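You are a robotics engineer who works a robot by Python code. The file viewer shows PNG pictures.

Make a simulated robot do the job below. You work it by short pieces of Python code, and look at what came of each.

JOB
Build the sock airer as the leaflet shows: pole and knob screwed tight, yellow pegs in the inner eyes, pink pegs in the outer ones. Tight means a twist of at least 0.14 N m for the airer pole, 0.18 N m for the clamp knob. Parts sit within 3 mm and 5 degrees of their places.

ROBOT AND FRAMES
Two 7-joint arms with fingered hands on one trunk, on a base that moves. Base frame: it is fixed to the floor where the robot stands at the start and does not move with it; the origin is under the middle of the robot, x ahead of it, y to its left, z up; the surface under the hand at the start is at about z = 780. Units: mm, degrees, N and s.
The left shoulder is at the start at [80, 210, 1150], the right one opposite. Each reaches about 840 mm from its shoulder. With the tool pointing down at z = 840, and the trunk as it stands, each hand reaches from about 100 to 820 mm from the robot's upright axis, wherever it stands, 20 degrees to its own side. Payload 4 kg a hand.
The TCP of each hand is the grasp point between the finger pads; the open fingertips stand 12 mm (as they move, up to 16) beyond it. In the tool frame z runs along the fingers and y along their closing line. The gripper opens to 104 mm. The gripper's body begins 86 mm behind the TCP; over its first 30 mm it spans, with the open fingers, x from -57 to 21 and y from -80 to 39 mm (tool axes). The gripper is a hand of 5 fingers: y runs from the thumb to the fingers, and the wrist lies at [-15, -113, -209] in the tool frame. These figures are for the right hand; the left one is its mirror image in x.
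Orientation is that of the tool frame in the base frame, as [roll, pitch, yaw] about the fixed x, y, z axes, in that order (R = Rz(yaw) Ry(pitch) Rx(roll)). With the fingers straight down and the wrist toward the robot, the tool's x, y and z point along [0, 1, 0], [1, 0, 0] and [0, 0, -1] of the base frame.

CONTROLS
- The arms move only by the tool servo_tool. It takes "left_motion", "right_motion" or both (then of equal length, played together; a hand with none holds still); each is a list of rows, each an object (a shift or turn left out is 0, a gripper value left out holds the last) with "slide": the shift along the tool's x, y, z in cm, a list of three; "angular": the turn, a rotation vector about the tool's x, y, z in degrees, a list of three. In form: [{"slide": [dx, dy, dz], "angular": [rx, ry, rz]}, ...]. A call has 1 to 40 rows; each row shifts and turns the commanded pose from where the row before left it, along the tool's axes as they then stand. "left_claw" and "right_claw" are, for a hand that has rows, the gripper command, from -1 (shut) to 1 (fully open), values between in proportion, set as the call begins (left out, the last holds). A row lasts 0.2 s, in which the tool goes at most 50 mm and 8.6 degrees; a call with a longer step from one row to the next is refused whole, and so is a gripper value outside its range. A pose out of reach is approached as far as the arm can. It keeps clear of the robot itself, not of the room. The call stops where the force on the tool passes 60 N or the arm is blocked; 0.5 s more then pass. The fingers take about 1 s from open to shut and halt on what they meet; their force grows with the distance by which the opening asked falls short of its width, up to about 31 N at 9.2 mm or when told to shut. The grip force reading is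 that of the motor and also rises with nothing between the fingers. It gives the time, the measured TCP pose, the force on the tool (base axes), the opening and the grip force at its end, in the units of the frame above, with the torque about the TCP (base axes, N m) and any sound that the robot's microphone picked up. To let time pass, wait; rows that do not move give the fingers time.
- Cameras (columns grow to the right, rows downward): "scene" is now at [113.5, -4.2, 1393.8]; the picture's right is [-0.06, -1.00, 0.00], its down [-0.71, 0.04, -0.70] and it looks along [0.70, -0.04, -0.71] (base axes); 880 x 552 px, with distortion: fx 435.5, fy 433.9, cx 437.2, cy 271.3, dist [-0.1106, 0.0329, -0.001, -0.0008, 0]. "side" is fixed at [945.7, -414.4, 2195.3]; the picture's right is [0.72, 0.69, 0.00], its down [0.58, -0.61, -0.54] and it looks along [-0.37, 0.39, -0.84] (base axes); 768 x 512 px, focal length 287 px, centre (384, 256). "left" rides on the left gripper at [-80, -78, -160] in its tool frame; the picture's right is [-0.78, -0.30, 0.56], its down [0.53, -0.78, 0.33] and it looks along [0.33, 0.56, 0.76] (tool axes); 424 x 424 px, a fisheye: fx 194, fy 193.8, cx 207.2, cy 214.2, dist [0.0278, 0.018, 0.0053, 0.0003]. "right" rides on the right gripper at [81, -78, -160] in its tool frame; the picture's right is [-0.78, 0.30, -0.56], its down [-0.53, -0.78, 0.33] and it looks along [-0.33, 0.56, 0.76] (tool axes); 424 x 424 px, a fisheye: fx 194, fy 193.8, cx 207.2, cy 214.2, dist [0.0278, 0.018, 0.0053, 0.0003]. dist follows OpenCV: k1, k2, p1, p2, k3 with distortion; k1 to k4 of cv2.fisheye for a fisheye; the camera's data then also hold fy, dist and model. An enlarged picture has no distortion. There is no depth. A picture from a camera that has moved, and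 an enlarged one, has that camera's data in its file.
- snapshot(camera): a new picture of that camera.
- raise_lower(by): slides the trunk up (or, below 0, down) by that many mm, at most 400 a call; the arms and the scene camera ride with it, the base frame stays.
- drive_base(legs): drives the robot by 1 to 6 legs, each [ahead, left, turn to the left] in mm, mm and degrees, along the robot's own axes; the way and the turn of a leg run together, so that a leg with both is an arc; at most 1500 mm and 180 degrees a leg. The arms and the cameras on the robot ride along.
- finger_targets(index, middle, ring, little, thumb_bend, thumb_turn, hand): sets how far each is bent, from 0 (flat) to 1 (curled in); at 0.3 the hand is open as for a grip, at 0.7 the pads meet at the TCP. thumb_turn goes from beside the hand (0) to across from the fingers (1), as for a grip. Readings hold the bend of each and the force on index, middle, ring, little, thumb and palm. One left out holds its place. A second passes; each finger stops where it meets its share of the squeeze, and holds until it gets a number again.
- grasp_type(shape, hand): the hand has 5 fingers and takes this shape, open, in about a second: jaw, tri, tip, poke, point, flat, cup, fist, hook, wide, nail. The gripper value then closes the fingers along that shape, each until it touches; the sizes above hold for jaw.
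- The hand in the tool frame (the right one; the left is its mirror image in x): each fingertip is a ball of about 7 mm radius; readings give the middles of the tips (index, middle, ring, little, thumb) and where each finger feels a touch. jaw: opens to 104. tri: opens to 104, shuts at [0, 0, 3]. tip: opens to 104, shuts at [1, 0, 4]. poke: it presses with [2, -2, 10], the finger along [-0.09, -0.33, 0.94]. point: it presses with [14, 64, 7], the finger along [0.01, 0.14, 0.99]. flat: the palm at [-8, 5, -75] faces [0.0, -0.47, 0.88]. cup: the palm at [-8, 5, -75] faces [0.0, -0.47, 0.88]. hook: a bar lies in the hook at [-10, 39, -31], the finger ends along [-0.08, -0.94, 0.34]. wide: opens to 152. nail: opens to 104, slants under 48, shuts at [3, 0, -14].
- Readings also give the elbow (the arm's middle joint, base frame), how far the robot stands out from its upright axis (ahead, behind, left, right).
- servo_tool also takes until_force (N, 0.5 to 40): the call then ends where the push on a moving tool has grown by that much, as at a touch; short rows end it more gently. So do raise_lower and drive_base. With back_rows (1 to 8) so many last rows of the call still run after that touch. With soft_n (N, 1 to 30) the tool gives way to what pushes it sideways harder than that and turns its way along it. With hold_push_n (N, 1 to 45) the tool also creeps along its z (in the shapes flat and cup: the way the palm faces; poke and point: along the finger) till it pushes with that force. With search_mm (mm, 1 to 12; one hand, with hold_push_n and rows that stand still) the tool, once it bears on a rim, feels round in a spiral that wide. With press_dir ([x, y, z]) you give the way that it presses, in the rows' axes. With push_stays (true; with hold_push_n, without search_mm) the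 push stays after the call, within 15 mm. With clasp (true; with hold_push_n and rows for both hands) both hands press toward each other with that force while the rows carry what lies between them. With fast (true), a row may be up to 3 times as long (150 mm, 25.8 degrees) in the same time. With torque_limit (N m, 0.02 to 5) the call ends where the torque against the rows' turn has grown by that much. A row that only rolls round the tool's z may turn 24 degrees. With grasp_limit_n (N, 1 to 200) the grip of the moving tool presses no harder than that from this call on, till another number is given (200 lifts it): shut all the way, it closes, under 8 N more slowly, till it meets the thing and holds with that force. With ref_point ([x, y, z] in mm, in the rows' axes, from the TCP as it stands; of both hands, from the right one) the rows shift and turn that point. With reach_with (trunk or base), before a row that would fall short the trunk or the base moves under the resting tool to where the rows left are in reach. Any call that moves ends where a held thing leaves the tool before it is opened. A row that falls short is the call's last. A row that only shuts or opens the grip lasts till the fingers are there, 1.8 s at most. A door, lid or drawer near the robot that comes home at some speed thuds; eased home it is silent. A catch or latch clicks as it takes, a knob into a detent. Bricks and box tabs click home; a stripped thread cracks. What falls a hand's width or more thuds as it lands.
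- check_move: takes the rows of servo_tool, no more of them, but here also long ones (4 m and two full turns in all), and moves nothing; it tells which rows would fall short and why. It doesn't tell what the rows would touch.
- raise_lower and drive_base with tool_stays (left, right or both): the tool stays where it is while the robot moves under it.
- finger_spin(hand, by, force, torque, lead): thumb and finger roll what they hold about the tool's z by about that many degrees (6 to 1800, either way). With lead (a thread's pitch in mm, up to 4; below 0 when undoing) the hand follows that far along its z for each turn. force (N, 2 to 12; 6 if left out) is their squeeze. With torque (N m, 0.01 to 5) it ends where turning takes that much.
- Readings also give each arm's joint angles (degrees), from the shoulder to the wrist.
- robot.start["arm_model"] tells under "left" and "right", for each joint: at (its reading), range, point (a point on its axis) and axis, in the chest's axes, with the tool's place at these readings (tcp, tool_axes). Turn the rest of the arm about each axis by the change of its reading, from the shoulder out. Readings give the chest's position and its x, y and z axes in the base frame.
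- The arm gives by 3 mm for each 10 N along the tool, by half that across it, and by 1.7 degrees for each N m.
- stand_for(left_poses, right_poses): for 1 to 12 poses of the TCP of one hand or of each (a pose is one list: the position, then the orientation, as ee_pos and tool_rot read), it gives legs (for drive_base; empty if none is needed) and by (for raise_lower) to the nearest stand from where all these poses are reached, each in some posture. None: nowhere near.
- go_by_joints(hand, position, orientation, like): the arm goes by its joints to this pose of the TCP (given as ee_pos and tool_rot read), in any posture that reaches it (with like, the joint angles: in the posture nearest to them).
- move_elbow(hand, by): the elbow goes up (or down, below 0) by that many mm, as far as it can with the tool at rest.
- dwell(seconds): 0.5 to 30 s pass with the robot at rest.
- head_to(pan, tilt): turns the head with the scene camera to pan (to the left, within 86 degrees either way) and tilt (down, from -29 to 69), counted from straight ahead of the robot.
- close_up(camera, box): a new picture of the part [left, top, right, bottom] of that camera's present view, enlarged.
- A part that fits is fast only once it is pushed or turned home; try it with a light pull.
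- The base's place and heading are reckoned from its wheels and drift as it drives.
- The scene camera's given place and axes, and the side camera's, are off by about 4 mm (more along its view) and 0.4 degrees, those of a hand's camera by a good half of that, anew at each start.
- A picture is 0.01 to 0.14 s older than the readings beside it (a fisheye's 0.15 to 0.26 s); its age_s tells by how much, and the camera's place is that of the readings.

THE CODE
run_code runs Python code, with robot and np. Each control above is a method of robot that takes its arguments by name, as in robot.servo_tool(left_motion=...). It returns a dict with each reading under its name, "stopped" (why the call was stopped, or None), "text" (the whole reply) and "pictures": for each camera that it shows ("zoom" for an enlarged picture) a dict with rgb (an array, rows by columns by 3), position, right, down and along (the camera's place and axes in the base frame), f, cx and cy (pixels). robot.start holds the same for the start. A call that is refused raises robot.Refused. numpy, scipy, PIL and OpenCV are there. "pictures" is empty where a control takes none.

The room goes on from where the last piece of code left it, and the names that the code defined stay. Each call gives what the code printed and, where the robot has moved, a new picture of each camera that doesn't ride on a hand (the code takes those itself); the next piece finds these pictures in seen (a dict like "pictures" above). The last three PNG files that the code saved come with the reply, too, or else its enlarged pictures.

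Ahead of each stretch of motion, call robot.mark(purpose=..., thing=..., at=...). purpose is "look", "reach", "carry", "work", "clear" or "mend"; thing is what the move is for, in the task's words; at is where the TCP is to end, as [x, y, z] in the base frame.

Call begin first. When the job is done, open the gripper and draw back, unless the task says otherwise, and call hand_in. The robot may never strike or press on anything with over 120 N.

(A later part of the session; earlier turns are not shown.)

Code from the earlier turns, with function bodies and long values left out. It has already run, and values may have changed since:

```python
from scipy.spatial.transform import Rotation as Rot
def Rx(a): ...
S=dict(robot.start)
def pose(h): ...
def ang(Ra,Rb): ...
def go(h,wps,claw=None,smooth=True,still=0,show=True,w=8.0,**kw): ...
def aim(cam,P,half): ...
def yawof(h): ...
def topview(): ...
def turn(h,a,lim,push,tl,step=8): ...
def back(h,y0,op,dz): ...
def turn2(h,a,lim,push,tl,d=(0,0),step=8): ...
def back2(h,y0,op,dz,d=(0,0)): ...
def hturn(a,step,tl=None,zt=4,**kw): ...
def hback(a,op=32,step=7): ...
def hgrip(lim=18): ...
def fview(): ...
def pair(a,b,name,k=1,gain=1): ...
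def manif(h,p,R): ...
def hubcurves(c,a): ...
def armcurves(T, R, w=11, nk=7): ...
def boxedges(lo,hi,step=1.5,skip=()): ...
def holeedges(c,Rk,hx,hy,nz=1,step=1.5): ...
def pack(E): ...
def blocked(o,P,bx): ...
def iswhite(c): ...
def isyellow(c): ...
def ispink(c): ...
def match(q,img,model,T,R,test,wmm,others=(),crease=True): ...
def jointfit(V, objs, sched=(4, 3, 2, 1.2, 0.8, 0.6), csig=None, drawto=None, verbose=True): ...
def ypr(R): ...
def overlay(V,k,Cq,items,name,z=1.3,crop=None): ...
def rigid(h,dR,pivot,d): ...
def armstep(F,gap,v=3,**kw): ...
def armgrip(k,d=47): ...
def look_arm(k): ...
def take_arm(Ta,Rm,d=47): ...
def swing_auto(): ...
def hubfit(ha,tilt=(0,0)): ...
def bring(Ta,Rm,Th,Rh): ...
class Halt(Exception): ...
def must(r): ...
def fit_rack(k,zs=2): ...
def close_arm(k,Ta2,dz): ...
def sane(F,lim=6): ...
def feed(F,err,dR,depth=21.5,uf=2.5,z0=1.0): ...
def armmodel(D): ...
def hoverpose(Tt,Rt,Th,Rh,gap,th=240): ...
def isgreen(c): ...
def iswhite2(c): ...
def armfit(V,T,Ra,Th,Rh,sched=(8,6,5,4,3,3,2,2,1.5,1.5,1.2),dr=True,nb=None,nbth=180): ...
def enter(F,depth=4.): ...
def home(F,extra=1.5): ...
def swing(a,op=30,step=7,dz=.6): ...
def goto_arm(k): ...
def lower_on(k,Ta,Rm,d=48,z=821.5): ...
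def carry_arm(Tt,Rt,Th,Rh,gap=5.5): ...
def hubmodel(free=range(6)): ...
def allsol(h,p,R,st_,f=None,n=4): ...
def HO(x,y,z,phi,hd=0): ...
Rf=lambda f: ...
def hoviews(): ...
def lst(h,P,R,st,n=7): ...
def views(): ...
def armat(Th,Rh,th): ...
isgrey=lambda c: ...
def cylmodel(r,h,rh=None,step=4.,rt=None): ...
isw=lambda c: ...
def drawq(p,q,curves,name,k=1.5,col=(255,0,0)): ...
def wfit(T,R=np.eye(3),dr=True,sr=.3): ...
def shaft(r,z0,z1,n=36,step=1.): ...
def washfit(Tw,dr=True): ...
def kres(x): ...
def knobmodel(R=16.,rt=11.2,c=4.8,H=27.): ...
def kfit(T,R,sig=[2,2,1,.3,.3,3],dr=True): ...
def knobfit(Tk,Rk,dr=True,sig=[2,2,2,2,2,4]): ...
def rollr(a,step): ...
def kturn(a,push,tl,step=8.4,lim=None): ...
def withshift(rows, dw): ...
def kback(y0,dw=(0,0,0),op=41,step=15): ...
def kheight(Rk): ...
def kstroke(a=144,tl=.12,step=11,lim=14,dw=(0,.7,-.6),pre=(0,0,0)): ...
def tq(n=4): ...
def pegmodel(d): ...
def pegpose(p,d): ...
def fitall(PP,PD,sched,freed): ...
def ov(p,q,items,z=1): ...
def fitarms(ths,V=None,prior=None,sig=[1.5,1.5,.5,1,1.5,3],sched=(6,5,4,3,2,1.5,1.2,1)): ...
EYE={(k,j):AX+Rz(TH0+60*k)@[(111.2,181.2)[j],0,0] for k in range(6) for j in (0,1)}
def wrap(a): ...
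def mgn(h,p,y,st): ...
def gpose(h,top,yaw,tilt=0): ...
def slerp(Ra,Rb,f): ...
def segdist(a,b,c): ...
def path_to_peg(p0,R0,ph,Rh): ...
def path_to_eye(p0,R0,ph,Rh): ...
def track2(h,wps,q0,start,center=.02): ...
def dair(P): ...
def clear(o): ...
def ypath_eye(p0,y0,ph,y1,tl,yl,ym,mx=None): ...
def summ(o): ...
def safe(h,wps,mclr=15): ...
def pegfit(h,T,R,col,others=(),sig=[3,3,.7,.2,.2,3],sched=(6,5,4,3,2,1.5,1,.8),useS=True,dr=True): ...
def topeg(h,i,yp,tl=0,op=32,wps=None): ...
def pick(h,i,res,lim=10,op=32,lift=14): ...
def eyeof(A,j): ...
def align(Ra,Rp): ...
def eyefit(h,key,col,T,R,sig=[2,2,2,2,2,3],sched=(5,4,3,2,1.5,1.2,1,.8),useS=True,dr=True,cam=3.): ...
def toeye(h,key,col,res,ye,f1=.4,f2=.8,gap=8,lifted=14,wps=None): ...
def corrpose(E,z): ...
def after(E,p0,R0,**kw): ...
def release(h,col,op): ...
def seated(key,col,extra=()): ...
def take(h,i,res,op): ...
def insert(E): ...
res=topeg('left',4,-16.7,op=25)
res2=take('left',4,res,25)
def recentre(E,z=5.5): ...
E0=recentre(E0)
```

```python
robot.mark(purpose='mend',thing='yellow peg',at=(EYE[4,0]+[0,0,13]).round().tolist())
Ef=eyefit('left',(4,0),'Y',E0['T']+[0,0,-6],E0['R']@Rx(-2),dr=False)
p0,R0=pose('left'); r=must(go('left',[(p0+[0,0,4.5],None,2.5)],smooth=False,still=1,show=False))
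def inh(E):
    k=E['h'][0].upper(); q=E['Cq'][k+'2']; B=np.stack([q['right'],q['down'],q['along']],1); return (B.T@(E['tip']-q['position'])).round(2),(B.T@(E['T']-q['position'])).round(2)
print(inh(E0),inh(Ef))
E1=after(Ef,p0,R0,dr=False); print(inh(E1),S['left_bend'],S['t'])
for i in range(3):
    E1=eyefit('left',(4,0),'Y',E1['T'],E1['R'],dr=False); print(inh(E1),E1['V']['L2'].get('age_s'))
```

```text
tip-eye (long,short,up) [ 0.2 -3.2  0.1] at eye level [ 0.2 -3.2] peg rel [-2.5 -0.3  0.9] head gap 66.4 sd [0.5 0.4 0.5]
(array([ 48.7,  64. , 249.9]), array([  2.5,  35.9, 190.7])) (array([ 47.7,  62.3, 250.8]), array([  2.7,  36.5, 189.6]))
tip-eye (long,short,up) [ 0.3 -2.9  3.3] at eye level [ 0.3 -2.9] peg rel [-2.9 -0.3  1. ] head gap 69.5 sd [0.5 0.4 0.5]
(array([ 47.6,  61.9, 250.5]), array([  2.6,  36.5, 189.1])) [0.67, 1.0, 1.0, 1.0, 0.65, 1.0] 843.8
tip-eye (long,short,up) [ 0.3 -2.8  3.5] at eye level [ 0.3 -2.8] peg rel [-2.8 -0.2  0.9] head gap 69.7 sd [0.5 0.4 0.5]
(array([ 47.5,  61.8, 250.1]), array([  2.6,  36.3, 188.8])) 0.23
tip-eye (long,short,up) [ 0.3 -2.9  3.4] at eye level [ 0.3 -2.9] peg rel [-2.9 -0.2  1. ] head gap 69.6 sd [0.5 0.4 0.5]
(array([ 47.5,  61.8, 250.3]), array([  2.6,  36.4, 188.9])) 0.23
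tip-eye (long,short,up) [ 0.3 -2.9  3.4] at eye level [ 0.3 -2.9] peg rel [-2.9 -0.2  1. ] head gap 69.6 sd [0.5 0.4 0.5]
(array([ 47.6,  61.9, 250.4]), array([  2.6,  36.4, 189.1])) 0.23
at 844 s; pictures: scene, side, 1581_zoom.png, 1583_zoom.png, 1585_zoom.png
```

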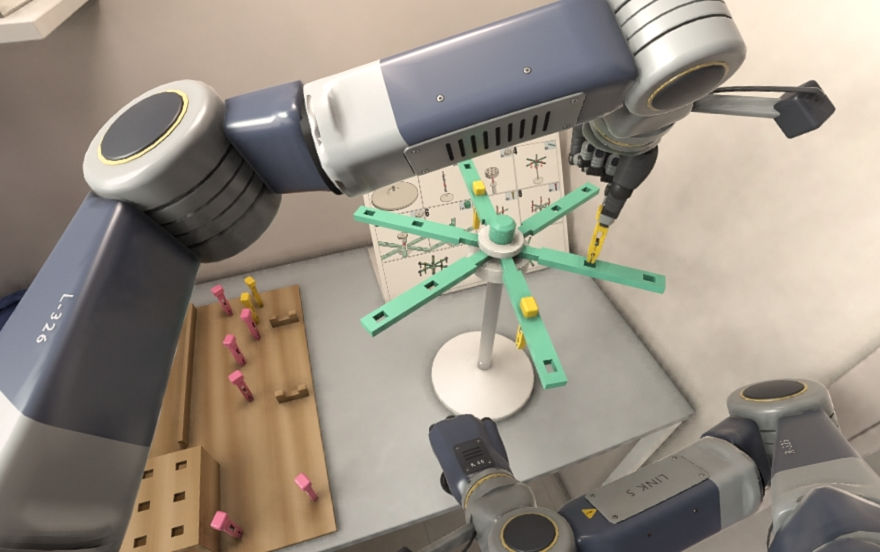

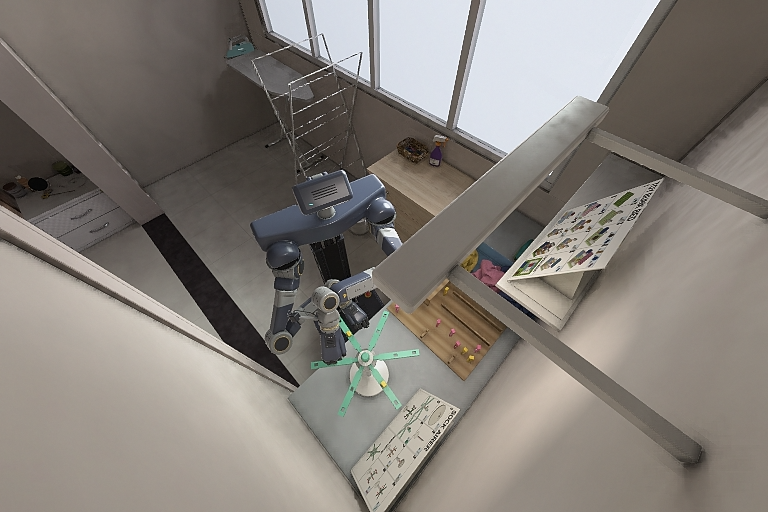

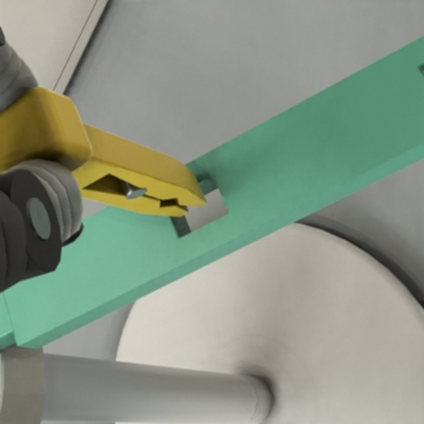

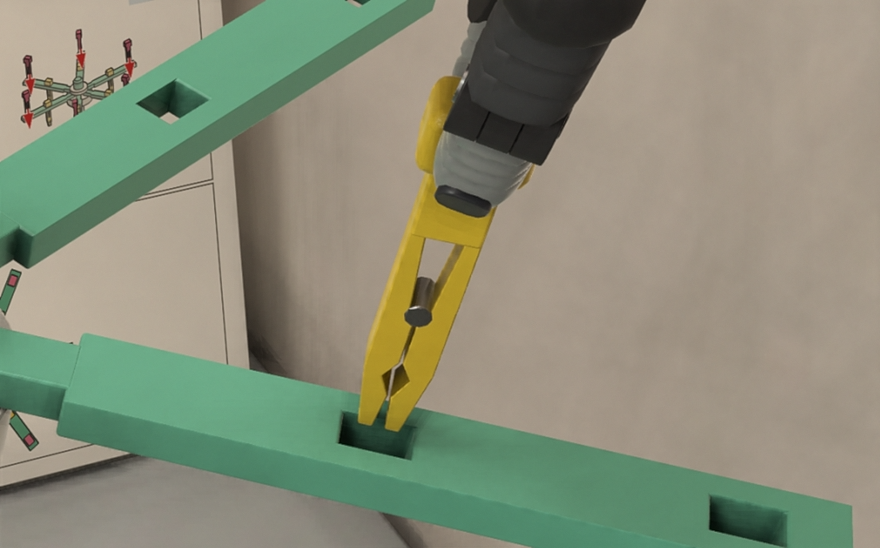

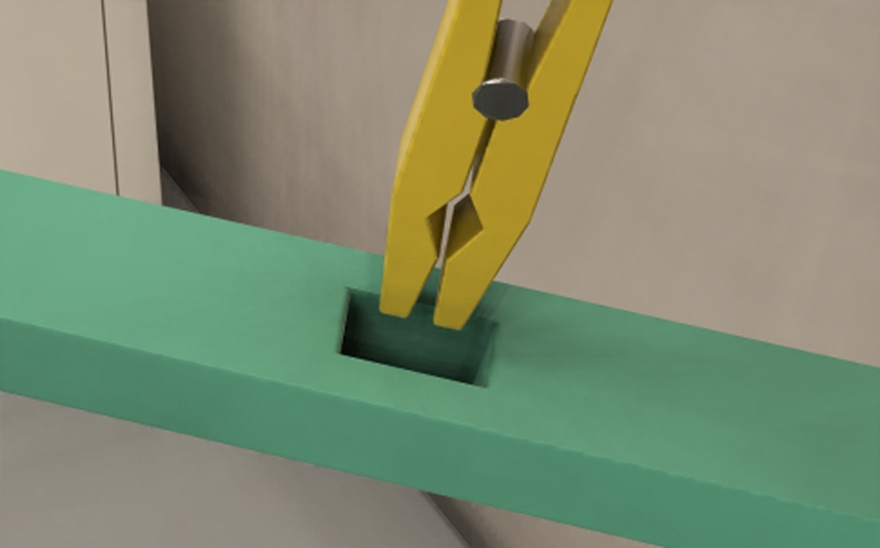

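```python
def insert(E):
    h=E['h']; err=E['err']; Ra=E['Ra']; u=Ra[:,2]; assert np.hypot(*err[:2])<4.5 and 2.5<err[2]<14 and ang(Ra,E['R'])<5.5
    p0,R0=pose(h); z=min(2.5,err[2]-.5); d=Ra@[-err[0],-err[1],z-err[2]]; p1=p0+d; e=E['e']
    dR=Rot.from_rotvec(Rot.from_matrix(Ra@E['R'].T).as_rotvec()*.85).as_matrix(); ax=E['R'][:,2]
    p2=p1-u*z-ax*8; p3=e+dR@(p2-e)-u*18; R3=dR@R0
    r=go(h,[(p1,R0,1.6),(p1-u*z-ax*3,R0,1.2),(p2,R0,2.5),(p3,R3,3.6),(p3-u*35,R3,5),(p3-u*41.5,R3,1.4)],claw=-1,until_force=2.,smooth=False,w=1.5)
    print(S[h+'_finger forces'],r.get(h+'_touch'),[v for k,v in r.items() if 'sound' in k])
    E2=after(E,p0,R0); gap=E2['err'][2]+66.2; globals()['ELAST']=E2
    if not(-1.5<gap<2.5): raise Halt('not seated')
    return E2
robot.mark(purpose='carry',thing='yellow peg',at=(EYE[4,0]+[0,0,13]).round().tolist())
E2=insert(E1)
```

```text
STOPPED: stopped in row 27 (left hand): the force on the tool changed by as much as was asked; the commanded pose now lies on the row's line, as far along as the tool got
left p [657.4, -359.6, 1112.0] r [-179.4, -0.2, 51.5] F [-0.4, -0.1, 0.8] T [0.01, -0.03, -0.01] open 8.4 g 10.0 q [-16.5, 99.2, -83.2, 67.7, 64.0, -82.0, 61.4] cz 1228.6
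[9.8, 0.1, 0.1, 0.1, 9.8, 0.0] [[-0.9, 6.4, 4.1], None, None, None, [0.1, -8.5, 2.8]] []
fit [('p', 'L', 48, 0.09), ('p', 'L2', 55, 0.06), ('p', 'S', 56, 0.14), ('p', 'S2', 24, 0.1), ('a', 'L', 59, 0.07), ('a', 'L2', 29, 0.06), ('a', 'S', 142, 0.14), ('a', 'S2', 45, 0.09)]
cam {'L': array([ 0.1, -0.8,  0.8]), 'L2': array([ 0.5, -0.8,  0.3]), 'S': array([ 0. , -0.1, -0.1]), 'S2': array([ 0. ,  0.1, -0.1])}
tip-eye (long,short,up) [  0.1   3.1 -65.3] at eye level [ 0.4 -0. ] peg rel [ 2.7  0.4 -2.5] head gap 0.9 sd [0.5 0.5 0.7]
at 850 s; pictures: scene, side, a.png
```

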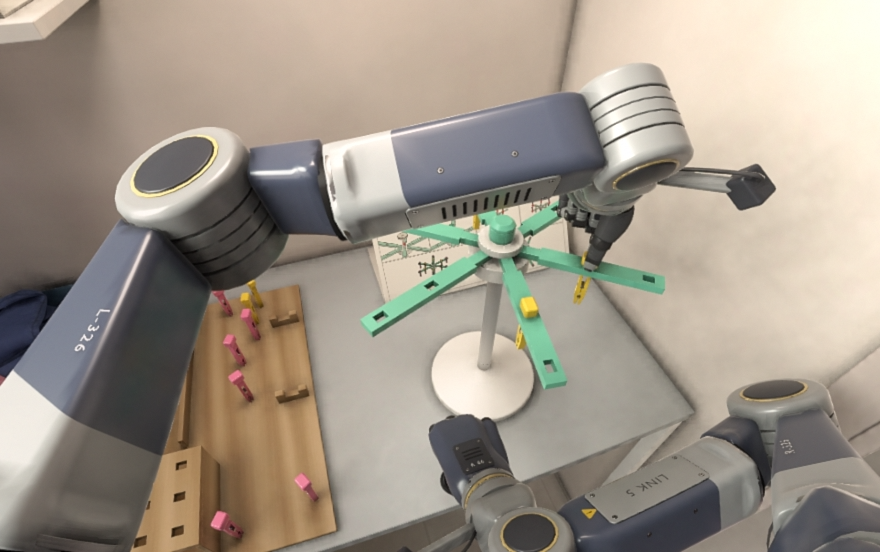

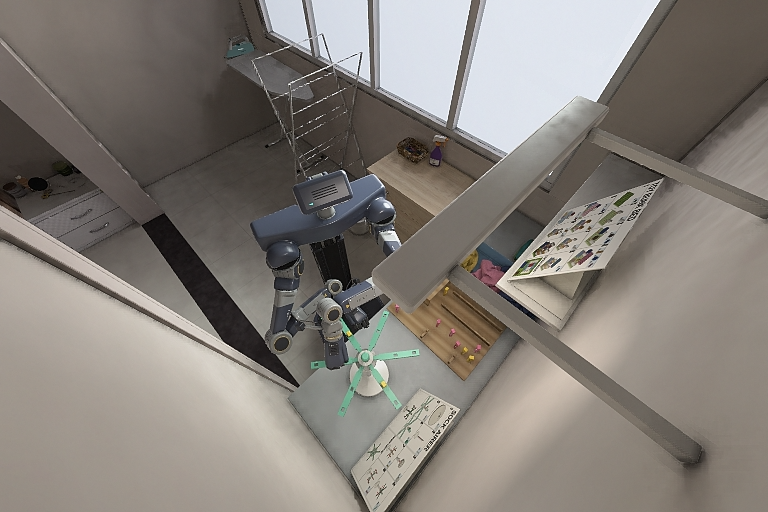

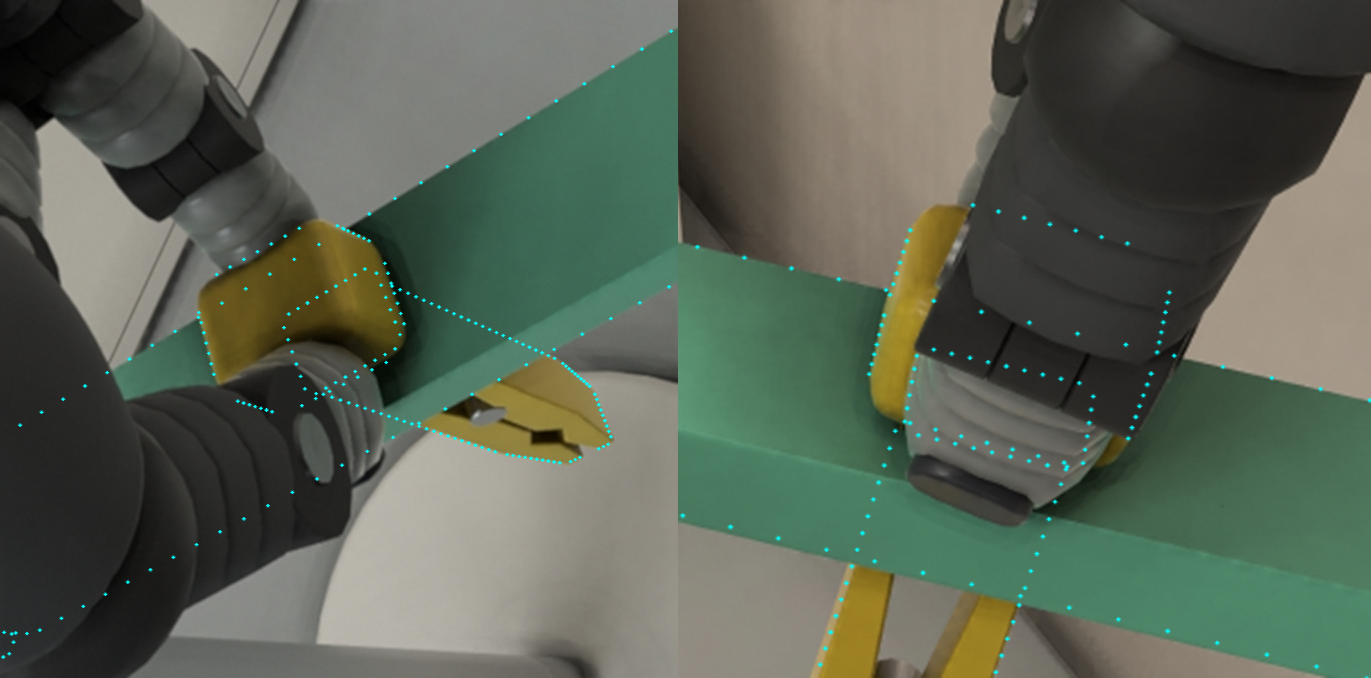

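```python
release('left','Y',25)
res=topeg('left',6,80.9,tl=-8,op=25)
O,V,Cq=seated((4,0),'Y')
```

```text
sim n28 m13 e0 clr64 q[17, 71, -75, 36, 30, -93, 118] elb[669, 177, 1125]
left p [971.9, 104.8, 897.1] r [179.9, 8.2, 170.8] F [0.7, -0.3, -0.3] T [0.01, 0.02, -0.01] open 26.1 g 0.1 q [18.3, 75.8, -89.8, 37.1, 44.7, -90.1, 122.1] cz 1230.5
elbow [677.3, 180.8, 1154.2] [[0.3, 20.2, 4.2], [9.3, -3.5, -46.6], [25.2, -7.3, -54.5], [36.4, -8.3, -62.3], [0.5, -21.3, 2.4]]
fit [('p', 'L', 62, 0.05), ('p', 'S', 63, 0.04)]
cam {'L': array([ 0., -0., -0.]), 'S': array([-1. ,  1.3, -0.3])}
peg [970.7 103.6 869.9] [-0.1 -0.1 -8.8] in hand [ 4.9 -1.4 26.8] tip [ 16.2  -1.7 106.2]
seated (4, 0) [ 0.3 -0.2  0.4] [ 0.  -0.2 -0.3] eye moved [-0.1  0.1  0.1]
at 859 s; pictures: scene, side, a.png
```

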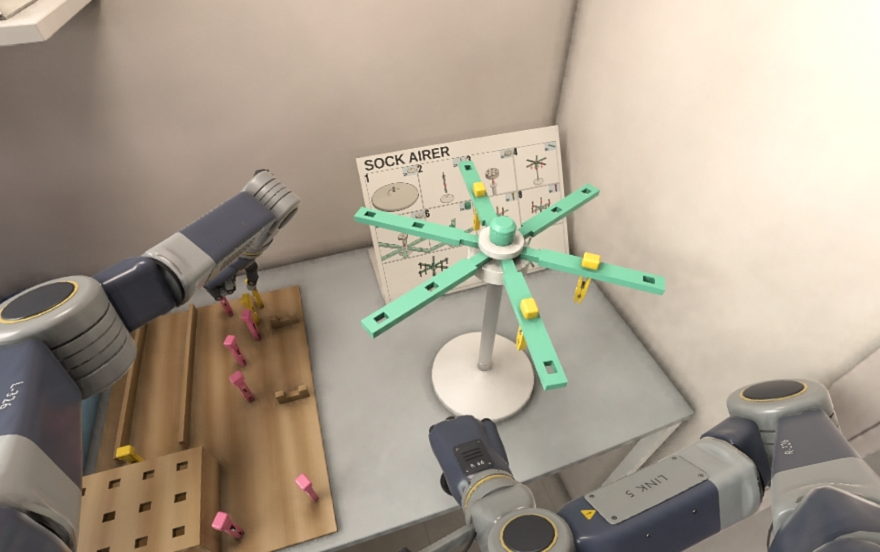

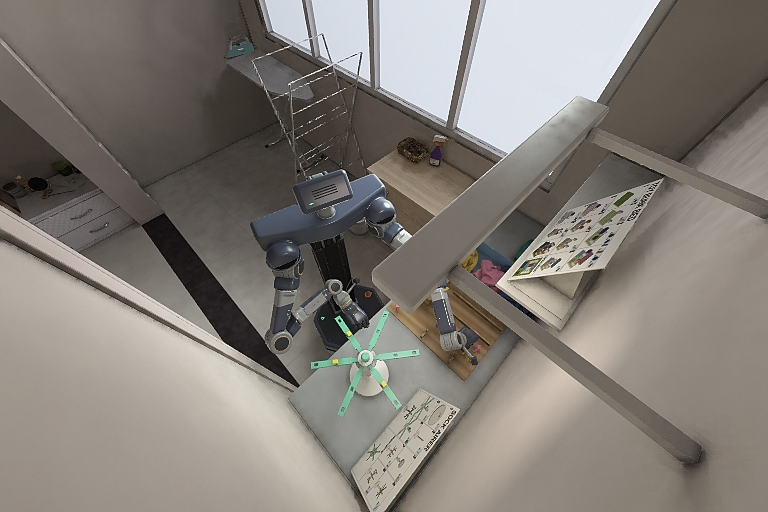

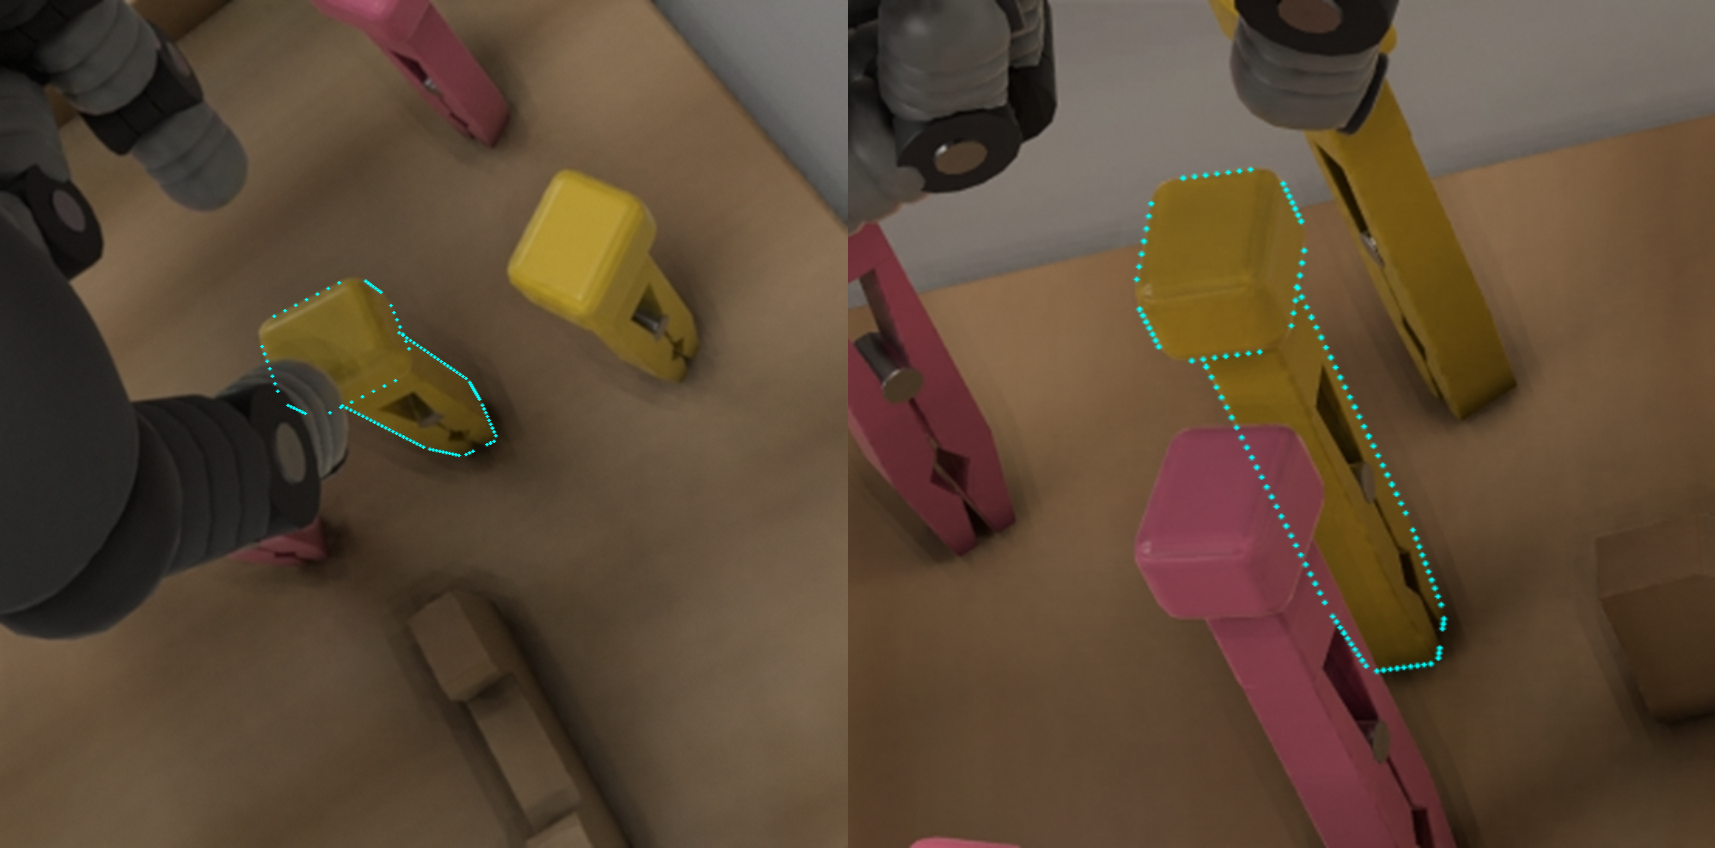

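```python
CT={'left':[np.array([-80,-78,-160.])]*4,'right':[np.array([81,-78,-160.])]*4}
aim0=globals().get('aim0',aim)
def aim(cam,P,half):
    p=aim0(cam,P,half)
    if cam in CT:
        pl,Rl=pose(cam); m=Rl.T@(p['position']-pl)
        if np.linalg.norm(m-CT[cam][-1])>.01: CT[cam].append(m)
        p=dict(p,position=pl+Rl@np.mean(CT[cam],0))
    return p
res2=take('left',6,res,25); print(CT['left'][-1])
E0=toeye('left',(1,0),'Y',res2,-39,f1=.55,f2=.95,lifted=0)
```

```text
move [ -2.1  -0.  -29.1] 0.3
grip 11.1 [9.1, 0.0, 0.0, 0.0, 9.1, 0.1] [[-0.9, 6.6, 3.7], None, None, None, [-0.7, -8.1, 3.3]]
fit [('p', 'L', 64, 0.06), ('p', 'S', 58, 0.03)]
cam {'L': array([-0., -0., -0.]), 'S': array([-0.4,  2.2,  0.5])}
peg [972.3 104.6 870.1] [-0.6  0.4 -9.8] in hand [-2.8  0.3 -1.7] tip [ 9.  -0.8 77.6]
[ -80.2  -77.6 -160. ]
sim n33 m11 e0 clr77 q[15, 90, -55, 78, 65, -89, 36] elb[688, 165, 1218]
left p [793.0, -184.0, 1186.5] r [179.1, 8.5, 52.5] F [-0.5, 0.2, -0.1] T [-0.02, -0.03, 0.01] open 11.8 g 10.3 q [22.2, 102.5, -71.3, 79.0, 82.1, -75.7, 40.2] cz 1228.6
elbow [677.4, 204.1, 1287.4] [8.8, 0.0, 0.1, 0.0, 8.9, 0.0]
fit [('p', 'L', 65, 0.03), ('p', 'L2', 77, 0.04), ('p', 'S', 90, 0.05), ('p', 'S2', 51, 0.03), ('a', 'L', 90, 0.08), ('a', 'L2', 67, 0.11), ('a', 'S', 170, 0.1), ('a', 'S2', 77, 0.13)]
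cam {'L': array([ 0.9, -0.3,  1. ]), 'L2': array([ 0.9, -0.3,  1. ]), 'S': array([-0.1,  0. , -0. ]), 'S2': array([-0. ,  0.1, -0.1])}
tip-eye (long,short,up) [ 0.7 -2.2  8.5] at eye level [ 0.7 -2.2] peg rel [-0.2 -0.2  0.4] head gap 74.7 sd [0.5 0.4 0.4]
at 869 s; pictures: scene, side, a.png
```

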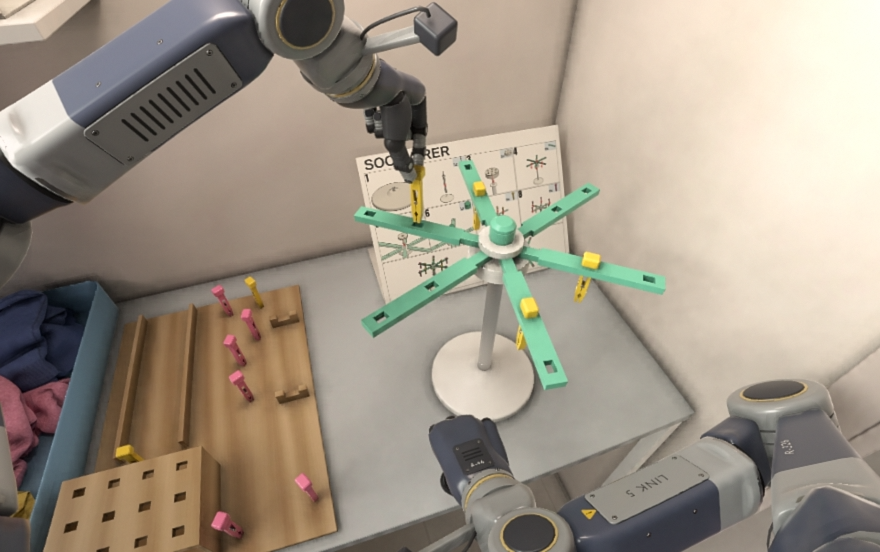

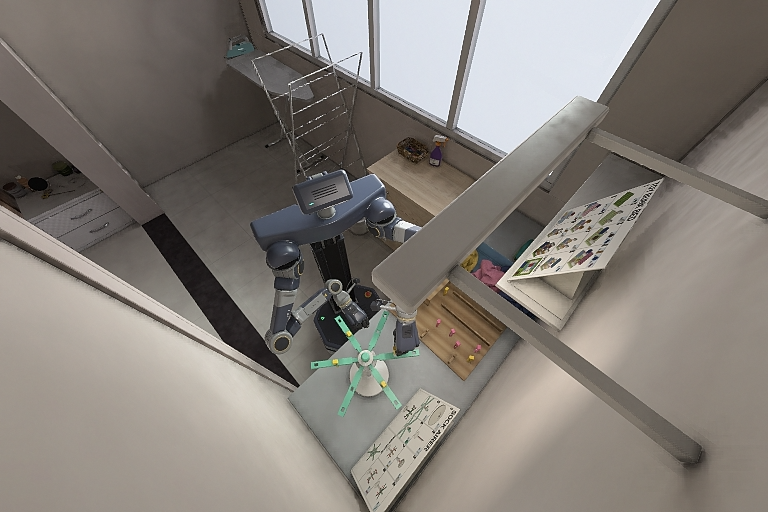

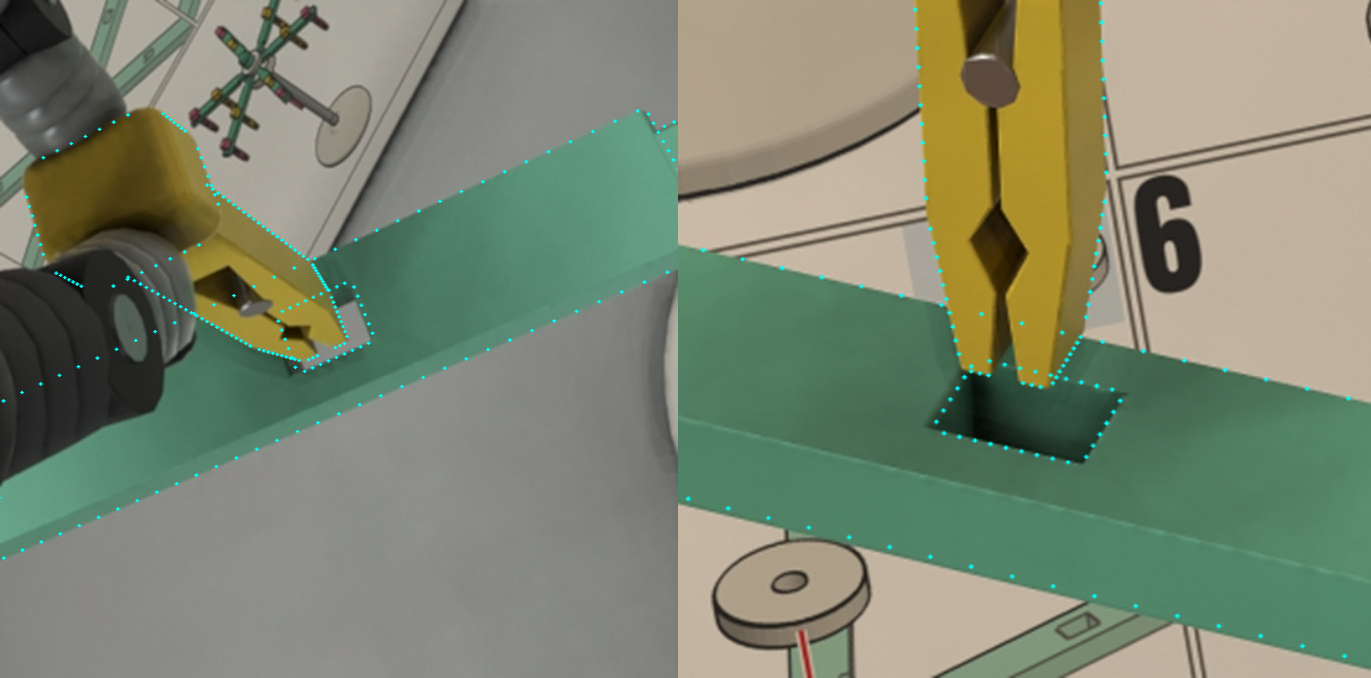

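```python
E2=insert(E0)
```

```text
STOPPED: stopped in row 29 (left hand): the force on the tool changed by as much as was asked; the commanded pose now lies on the row's line, as far along as the tool got
left p [796.8, -183.8, 1110.9] r [178.8, 8.4, 51.9] F [-0.5, 0.0, 0.2] T [-0.02, 0.01, -0.02] open 11.8 g 10.0 q [24.1, 95.4, -77.9, 84.1, 75.8, -67.9, 42.6] cz 1226.6
[9.2, 0.0, 0.0, 0.0, 9.1, 0.0] [[-1.4, 7.9, 4.0], None, None, None, [0.0, -7.8, 3.0]] []
fit [('p', 'L', 36, 0.07), ('p', 'L2', 48, 0.05), ('p', 'S', 79, 0.05), ('p', 'S2', 27, 0.04), ('a', 'L', 61, 0.08), ('a', 'L2', 34, 0.06), ('a', 'S', 170, 0.14), ('a', 'S2', 53, 0.16)]
cam {'L': array([-0.5, -0.7,  0.1]), 'L2': array([-0.3, -0.7, -0.1]), 'S': array([ 0. ,  0.1, -0. ]), 'S2': array([ 0.1,  0.2, -0. ])}
tip-eye (long,short,up) [ -0.5   0.3 -66.2] at eye level [-0.7  0.5] peg rel [-0.1 -0.2 -0.4] head gap -0.0 sd [0.6 0.4 0.5]
at 876 s; pictures: scene, side, a.png
```

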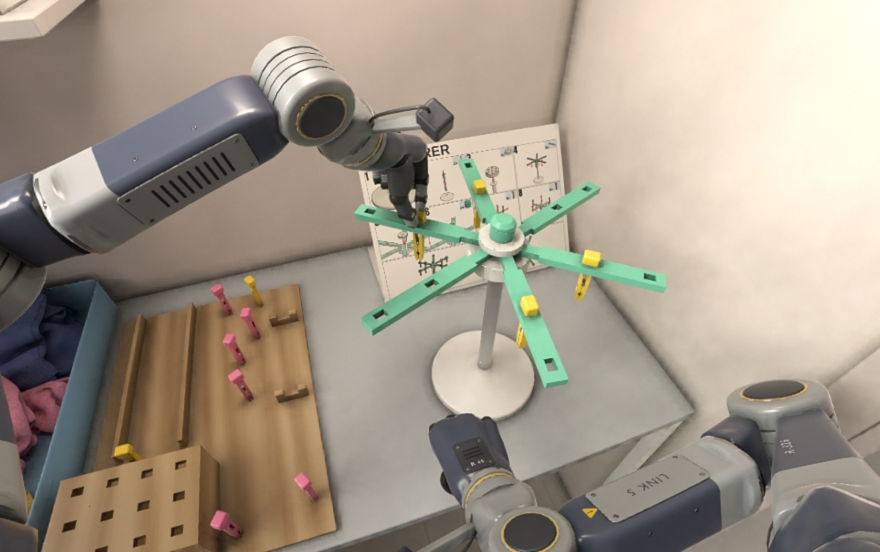

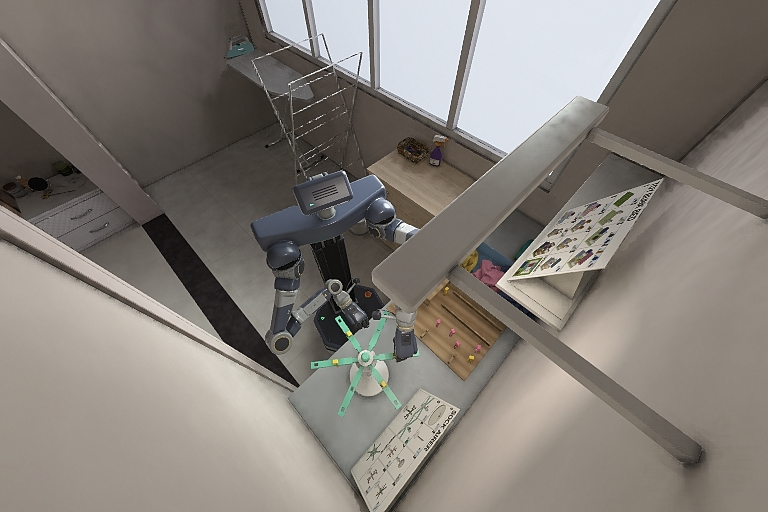

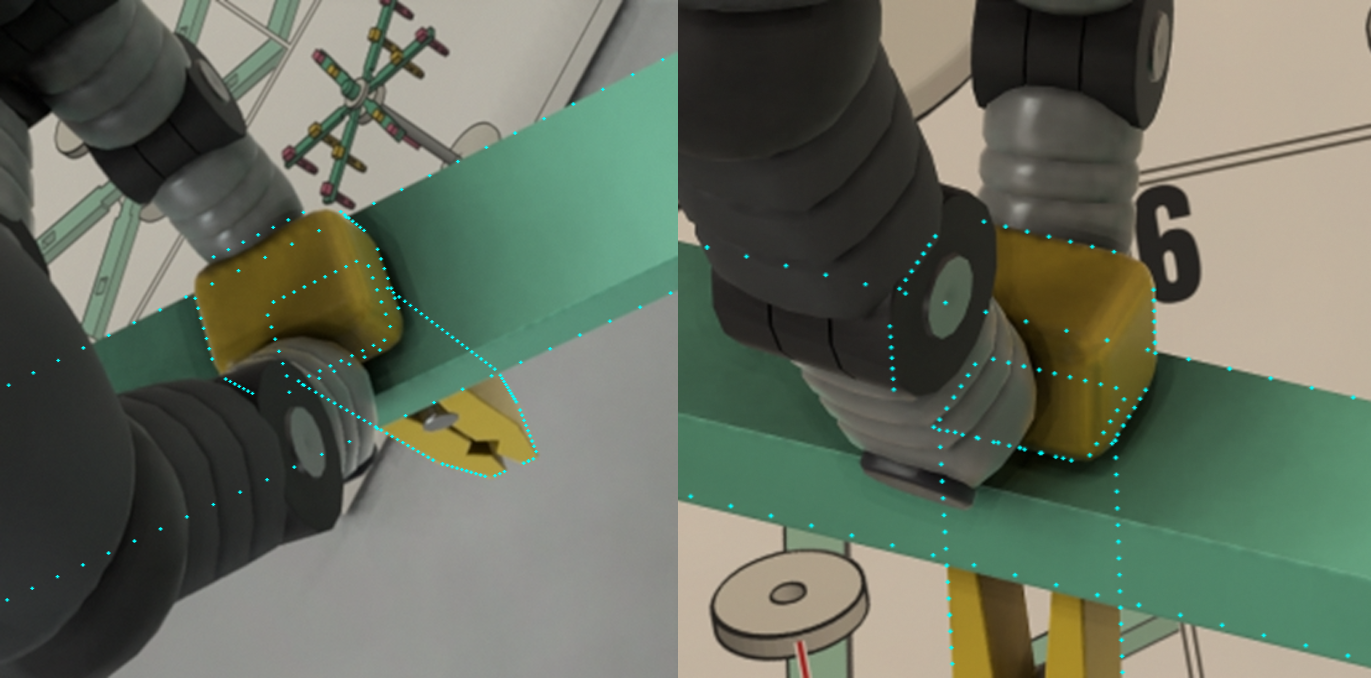

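```python
release('left','Y',30)
res=topeg('left',8,28.2,op=30)
O,V,Cq=seated((1,0),'Y')
```

```text
sim n21 m28 e0 clr91 q[22, 62, -51, 44, 13, -72, 58] elb[642, 194, 1074]
left p [1012.9, 95.1, 893.6] r [-179.9, -0.2, 118.0] F [0.2, 0.9, 0.7] T [0.04, 0.04, -0.02] open 30.3 g 0.1 q [27.8, 78.6, -96.3, 44.9, 49.9, -63.1, 74.0] cz 1226.1
elbow [673.3, 231.0, 1167.1] [[-0.1, 21.5, 4.5], [9.5, -3.5, -46.7], [24.2, -6.8, -56.2], [36.0, -8.0, -62.3], [-0.5, -22.0, 2.6]]
fit [('p', 'L', 75, 0.1), ('p', 'S', 76, 0.04)]
cam {'L': array([-0., -0., -0.]), 'S': array([0.2, 1.7, 0.7])}
peg [1013.7   94.4  870. ] [-0.1 -0.  28.2] in hand [-1.1  0.4 23.6] tip [ -1.4   0.6 103.8]
seated (1, 0) [-0.1 -0.2  0.7] [ 0.2 -0.2 -0.1] eye moved [ 0.2 -0.4  0.2]
at 883 s; pictures: scene, side, a.png
```

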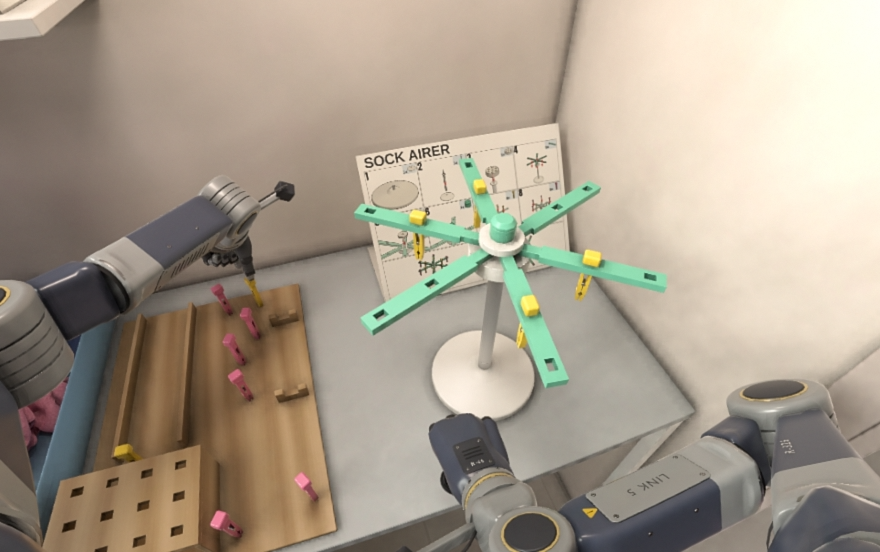

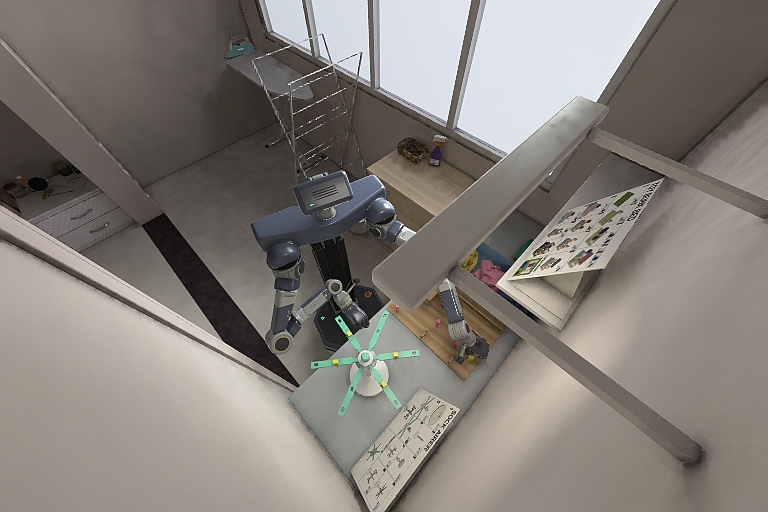

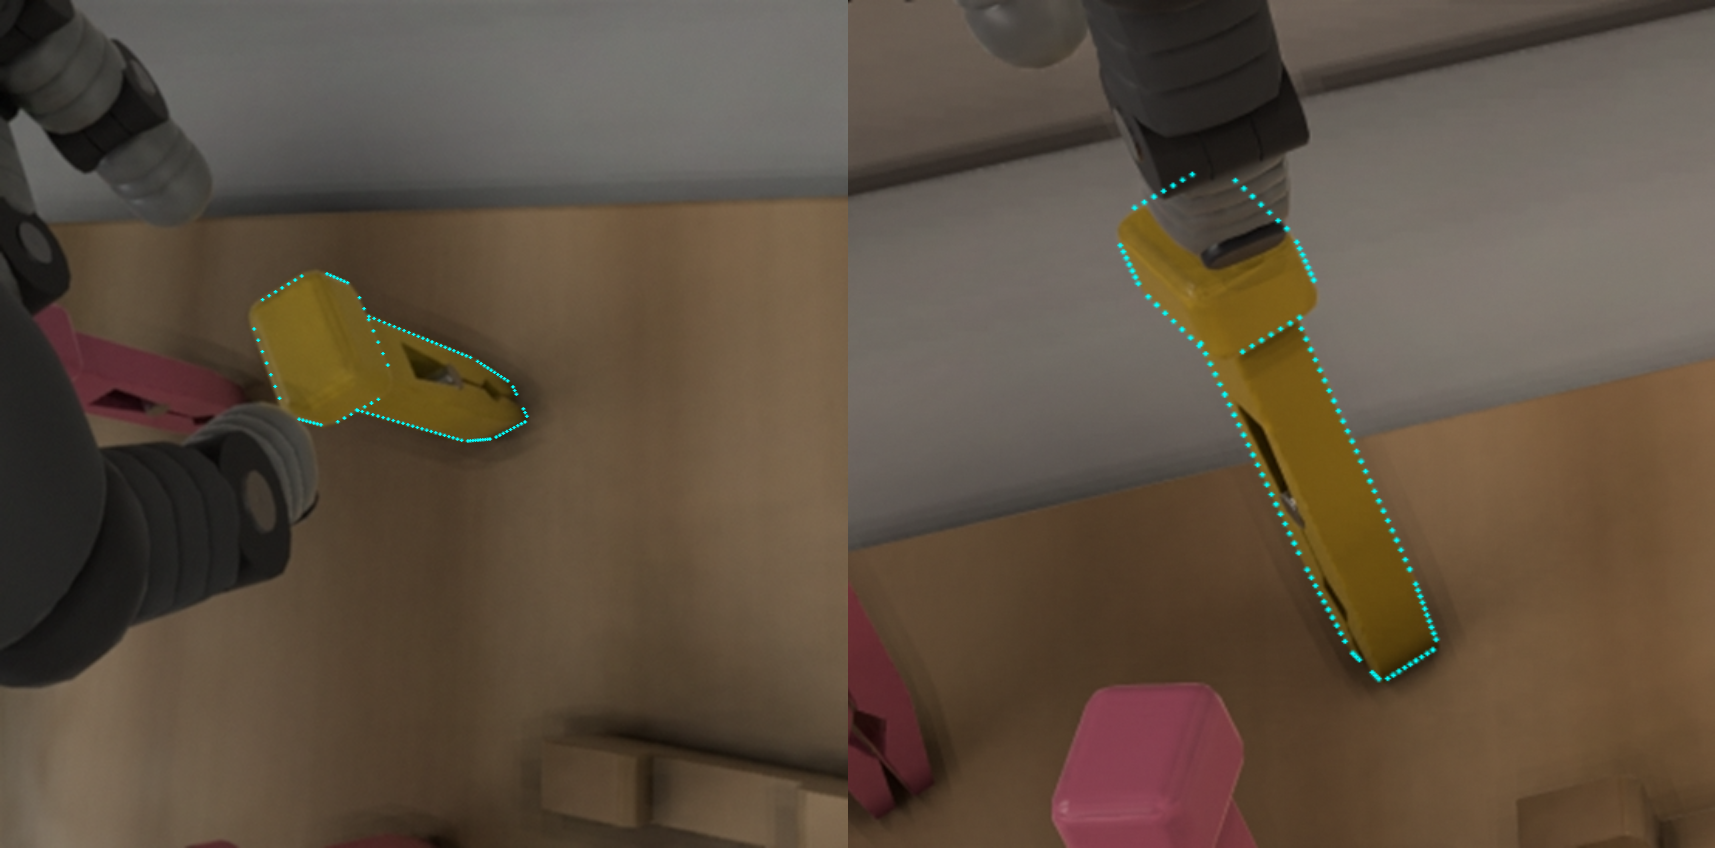

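```python
res2=take('left',8,res,30)
E0=toeye('left',(2,0),'Y',res2,-69,f1=.4,f2=.8,lifted=0)
```

```text
move [  1.4   0.2 -25.4] 0.2
grip 12.8 [10.0, 0.0, 0.0, 0.0, 9.8, 0.1] [[-0.8, 8.9, 4.2], None, None, None, [-0.3, -12.1, 3.5]]
fit [('p', 'L', 61, 0.07), ('p', 'S', 65, 0.03)]
cam {'L': array([-0., -0., -0.]), 'S': array([0.3, 1.2, 0.6])}
peg [1013.5   93.9  870.3] [-0.   2.1 27. ] in hand [ 0.3  0.3 -0.4] tip [-0.1 -2.5 79.7]
sim n29 m19 e0 clr104 q[22, 93, -55, 96, 82, -88, 20] elb[683, 198, 1228]
left p [686.2, -169.3, 1187.7] r [177.7, 0.1, 22.5] F [-0.7, 0.8, 0.6] T [0.01, 0.0, -0.01] open 11.7 g 9.8 q [28.7, 105.2, -67.9, 96.6, 94.4, -72.5, 21.6] cz 1228.2
elbow [667.4, 234.4, 1296.6] [9.7, 0.0, 0.0, 0.0, 9.7, 0.1]
fit [('p', 'L', 54, 0.04), ('p', 'L2', 73, 0.06), ('p', 'S', 84, 0.06), ('p', 'S2', 45, 0.04), ('a', 'L', 112, 0.06), ('a', 'L2', 80, 0.07), ('a', 'S', 127, 0.08), ('a', 'S2', 71, 0.06)]
cam {'L': array([-0.7,  0. ,  0.9]), 'L2': array([-0.3, -0.1,  0.3]), 'S': array([ 0., -0.,  0.]), 'S2': array([ 0.1, -0. ,  0. ])}
tip-eye (long,short,up) [ 2.6 -1.6  7.9] at eye level [ 2.6 -1.6] peg rel [-0.5 -1.3  4.3] head gap 74.1 sd [0.6 0.4 0.6]
at 892 s; pictures: scene, side, a.png
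```

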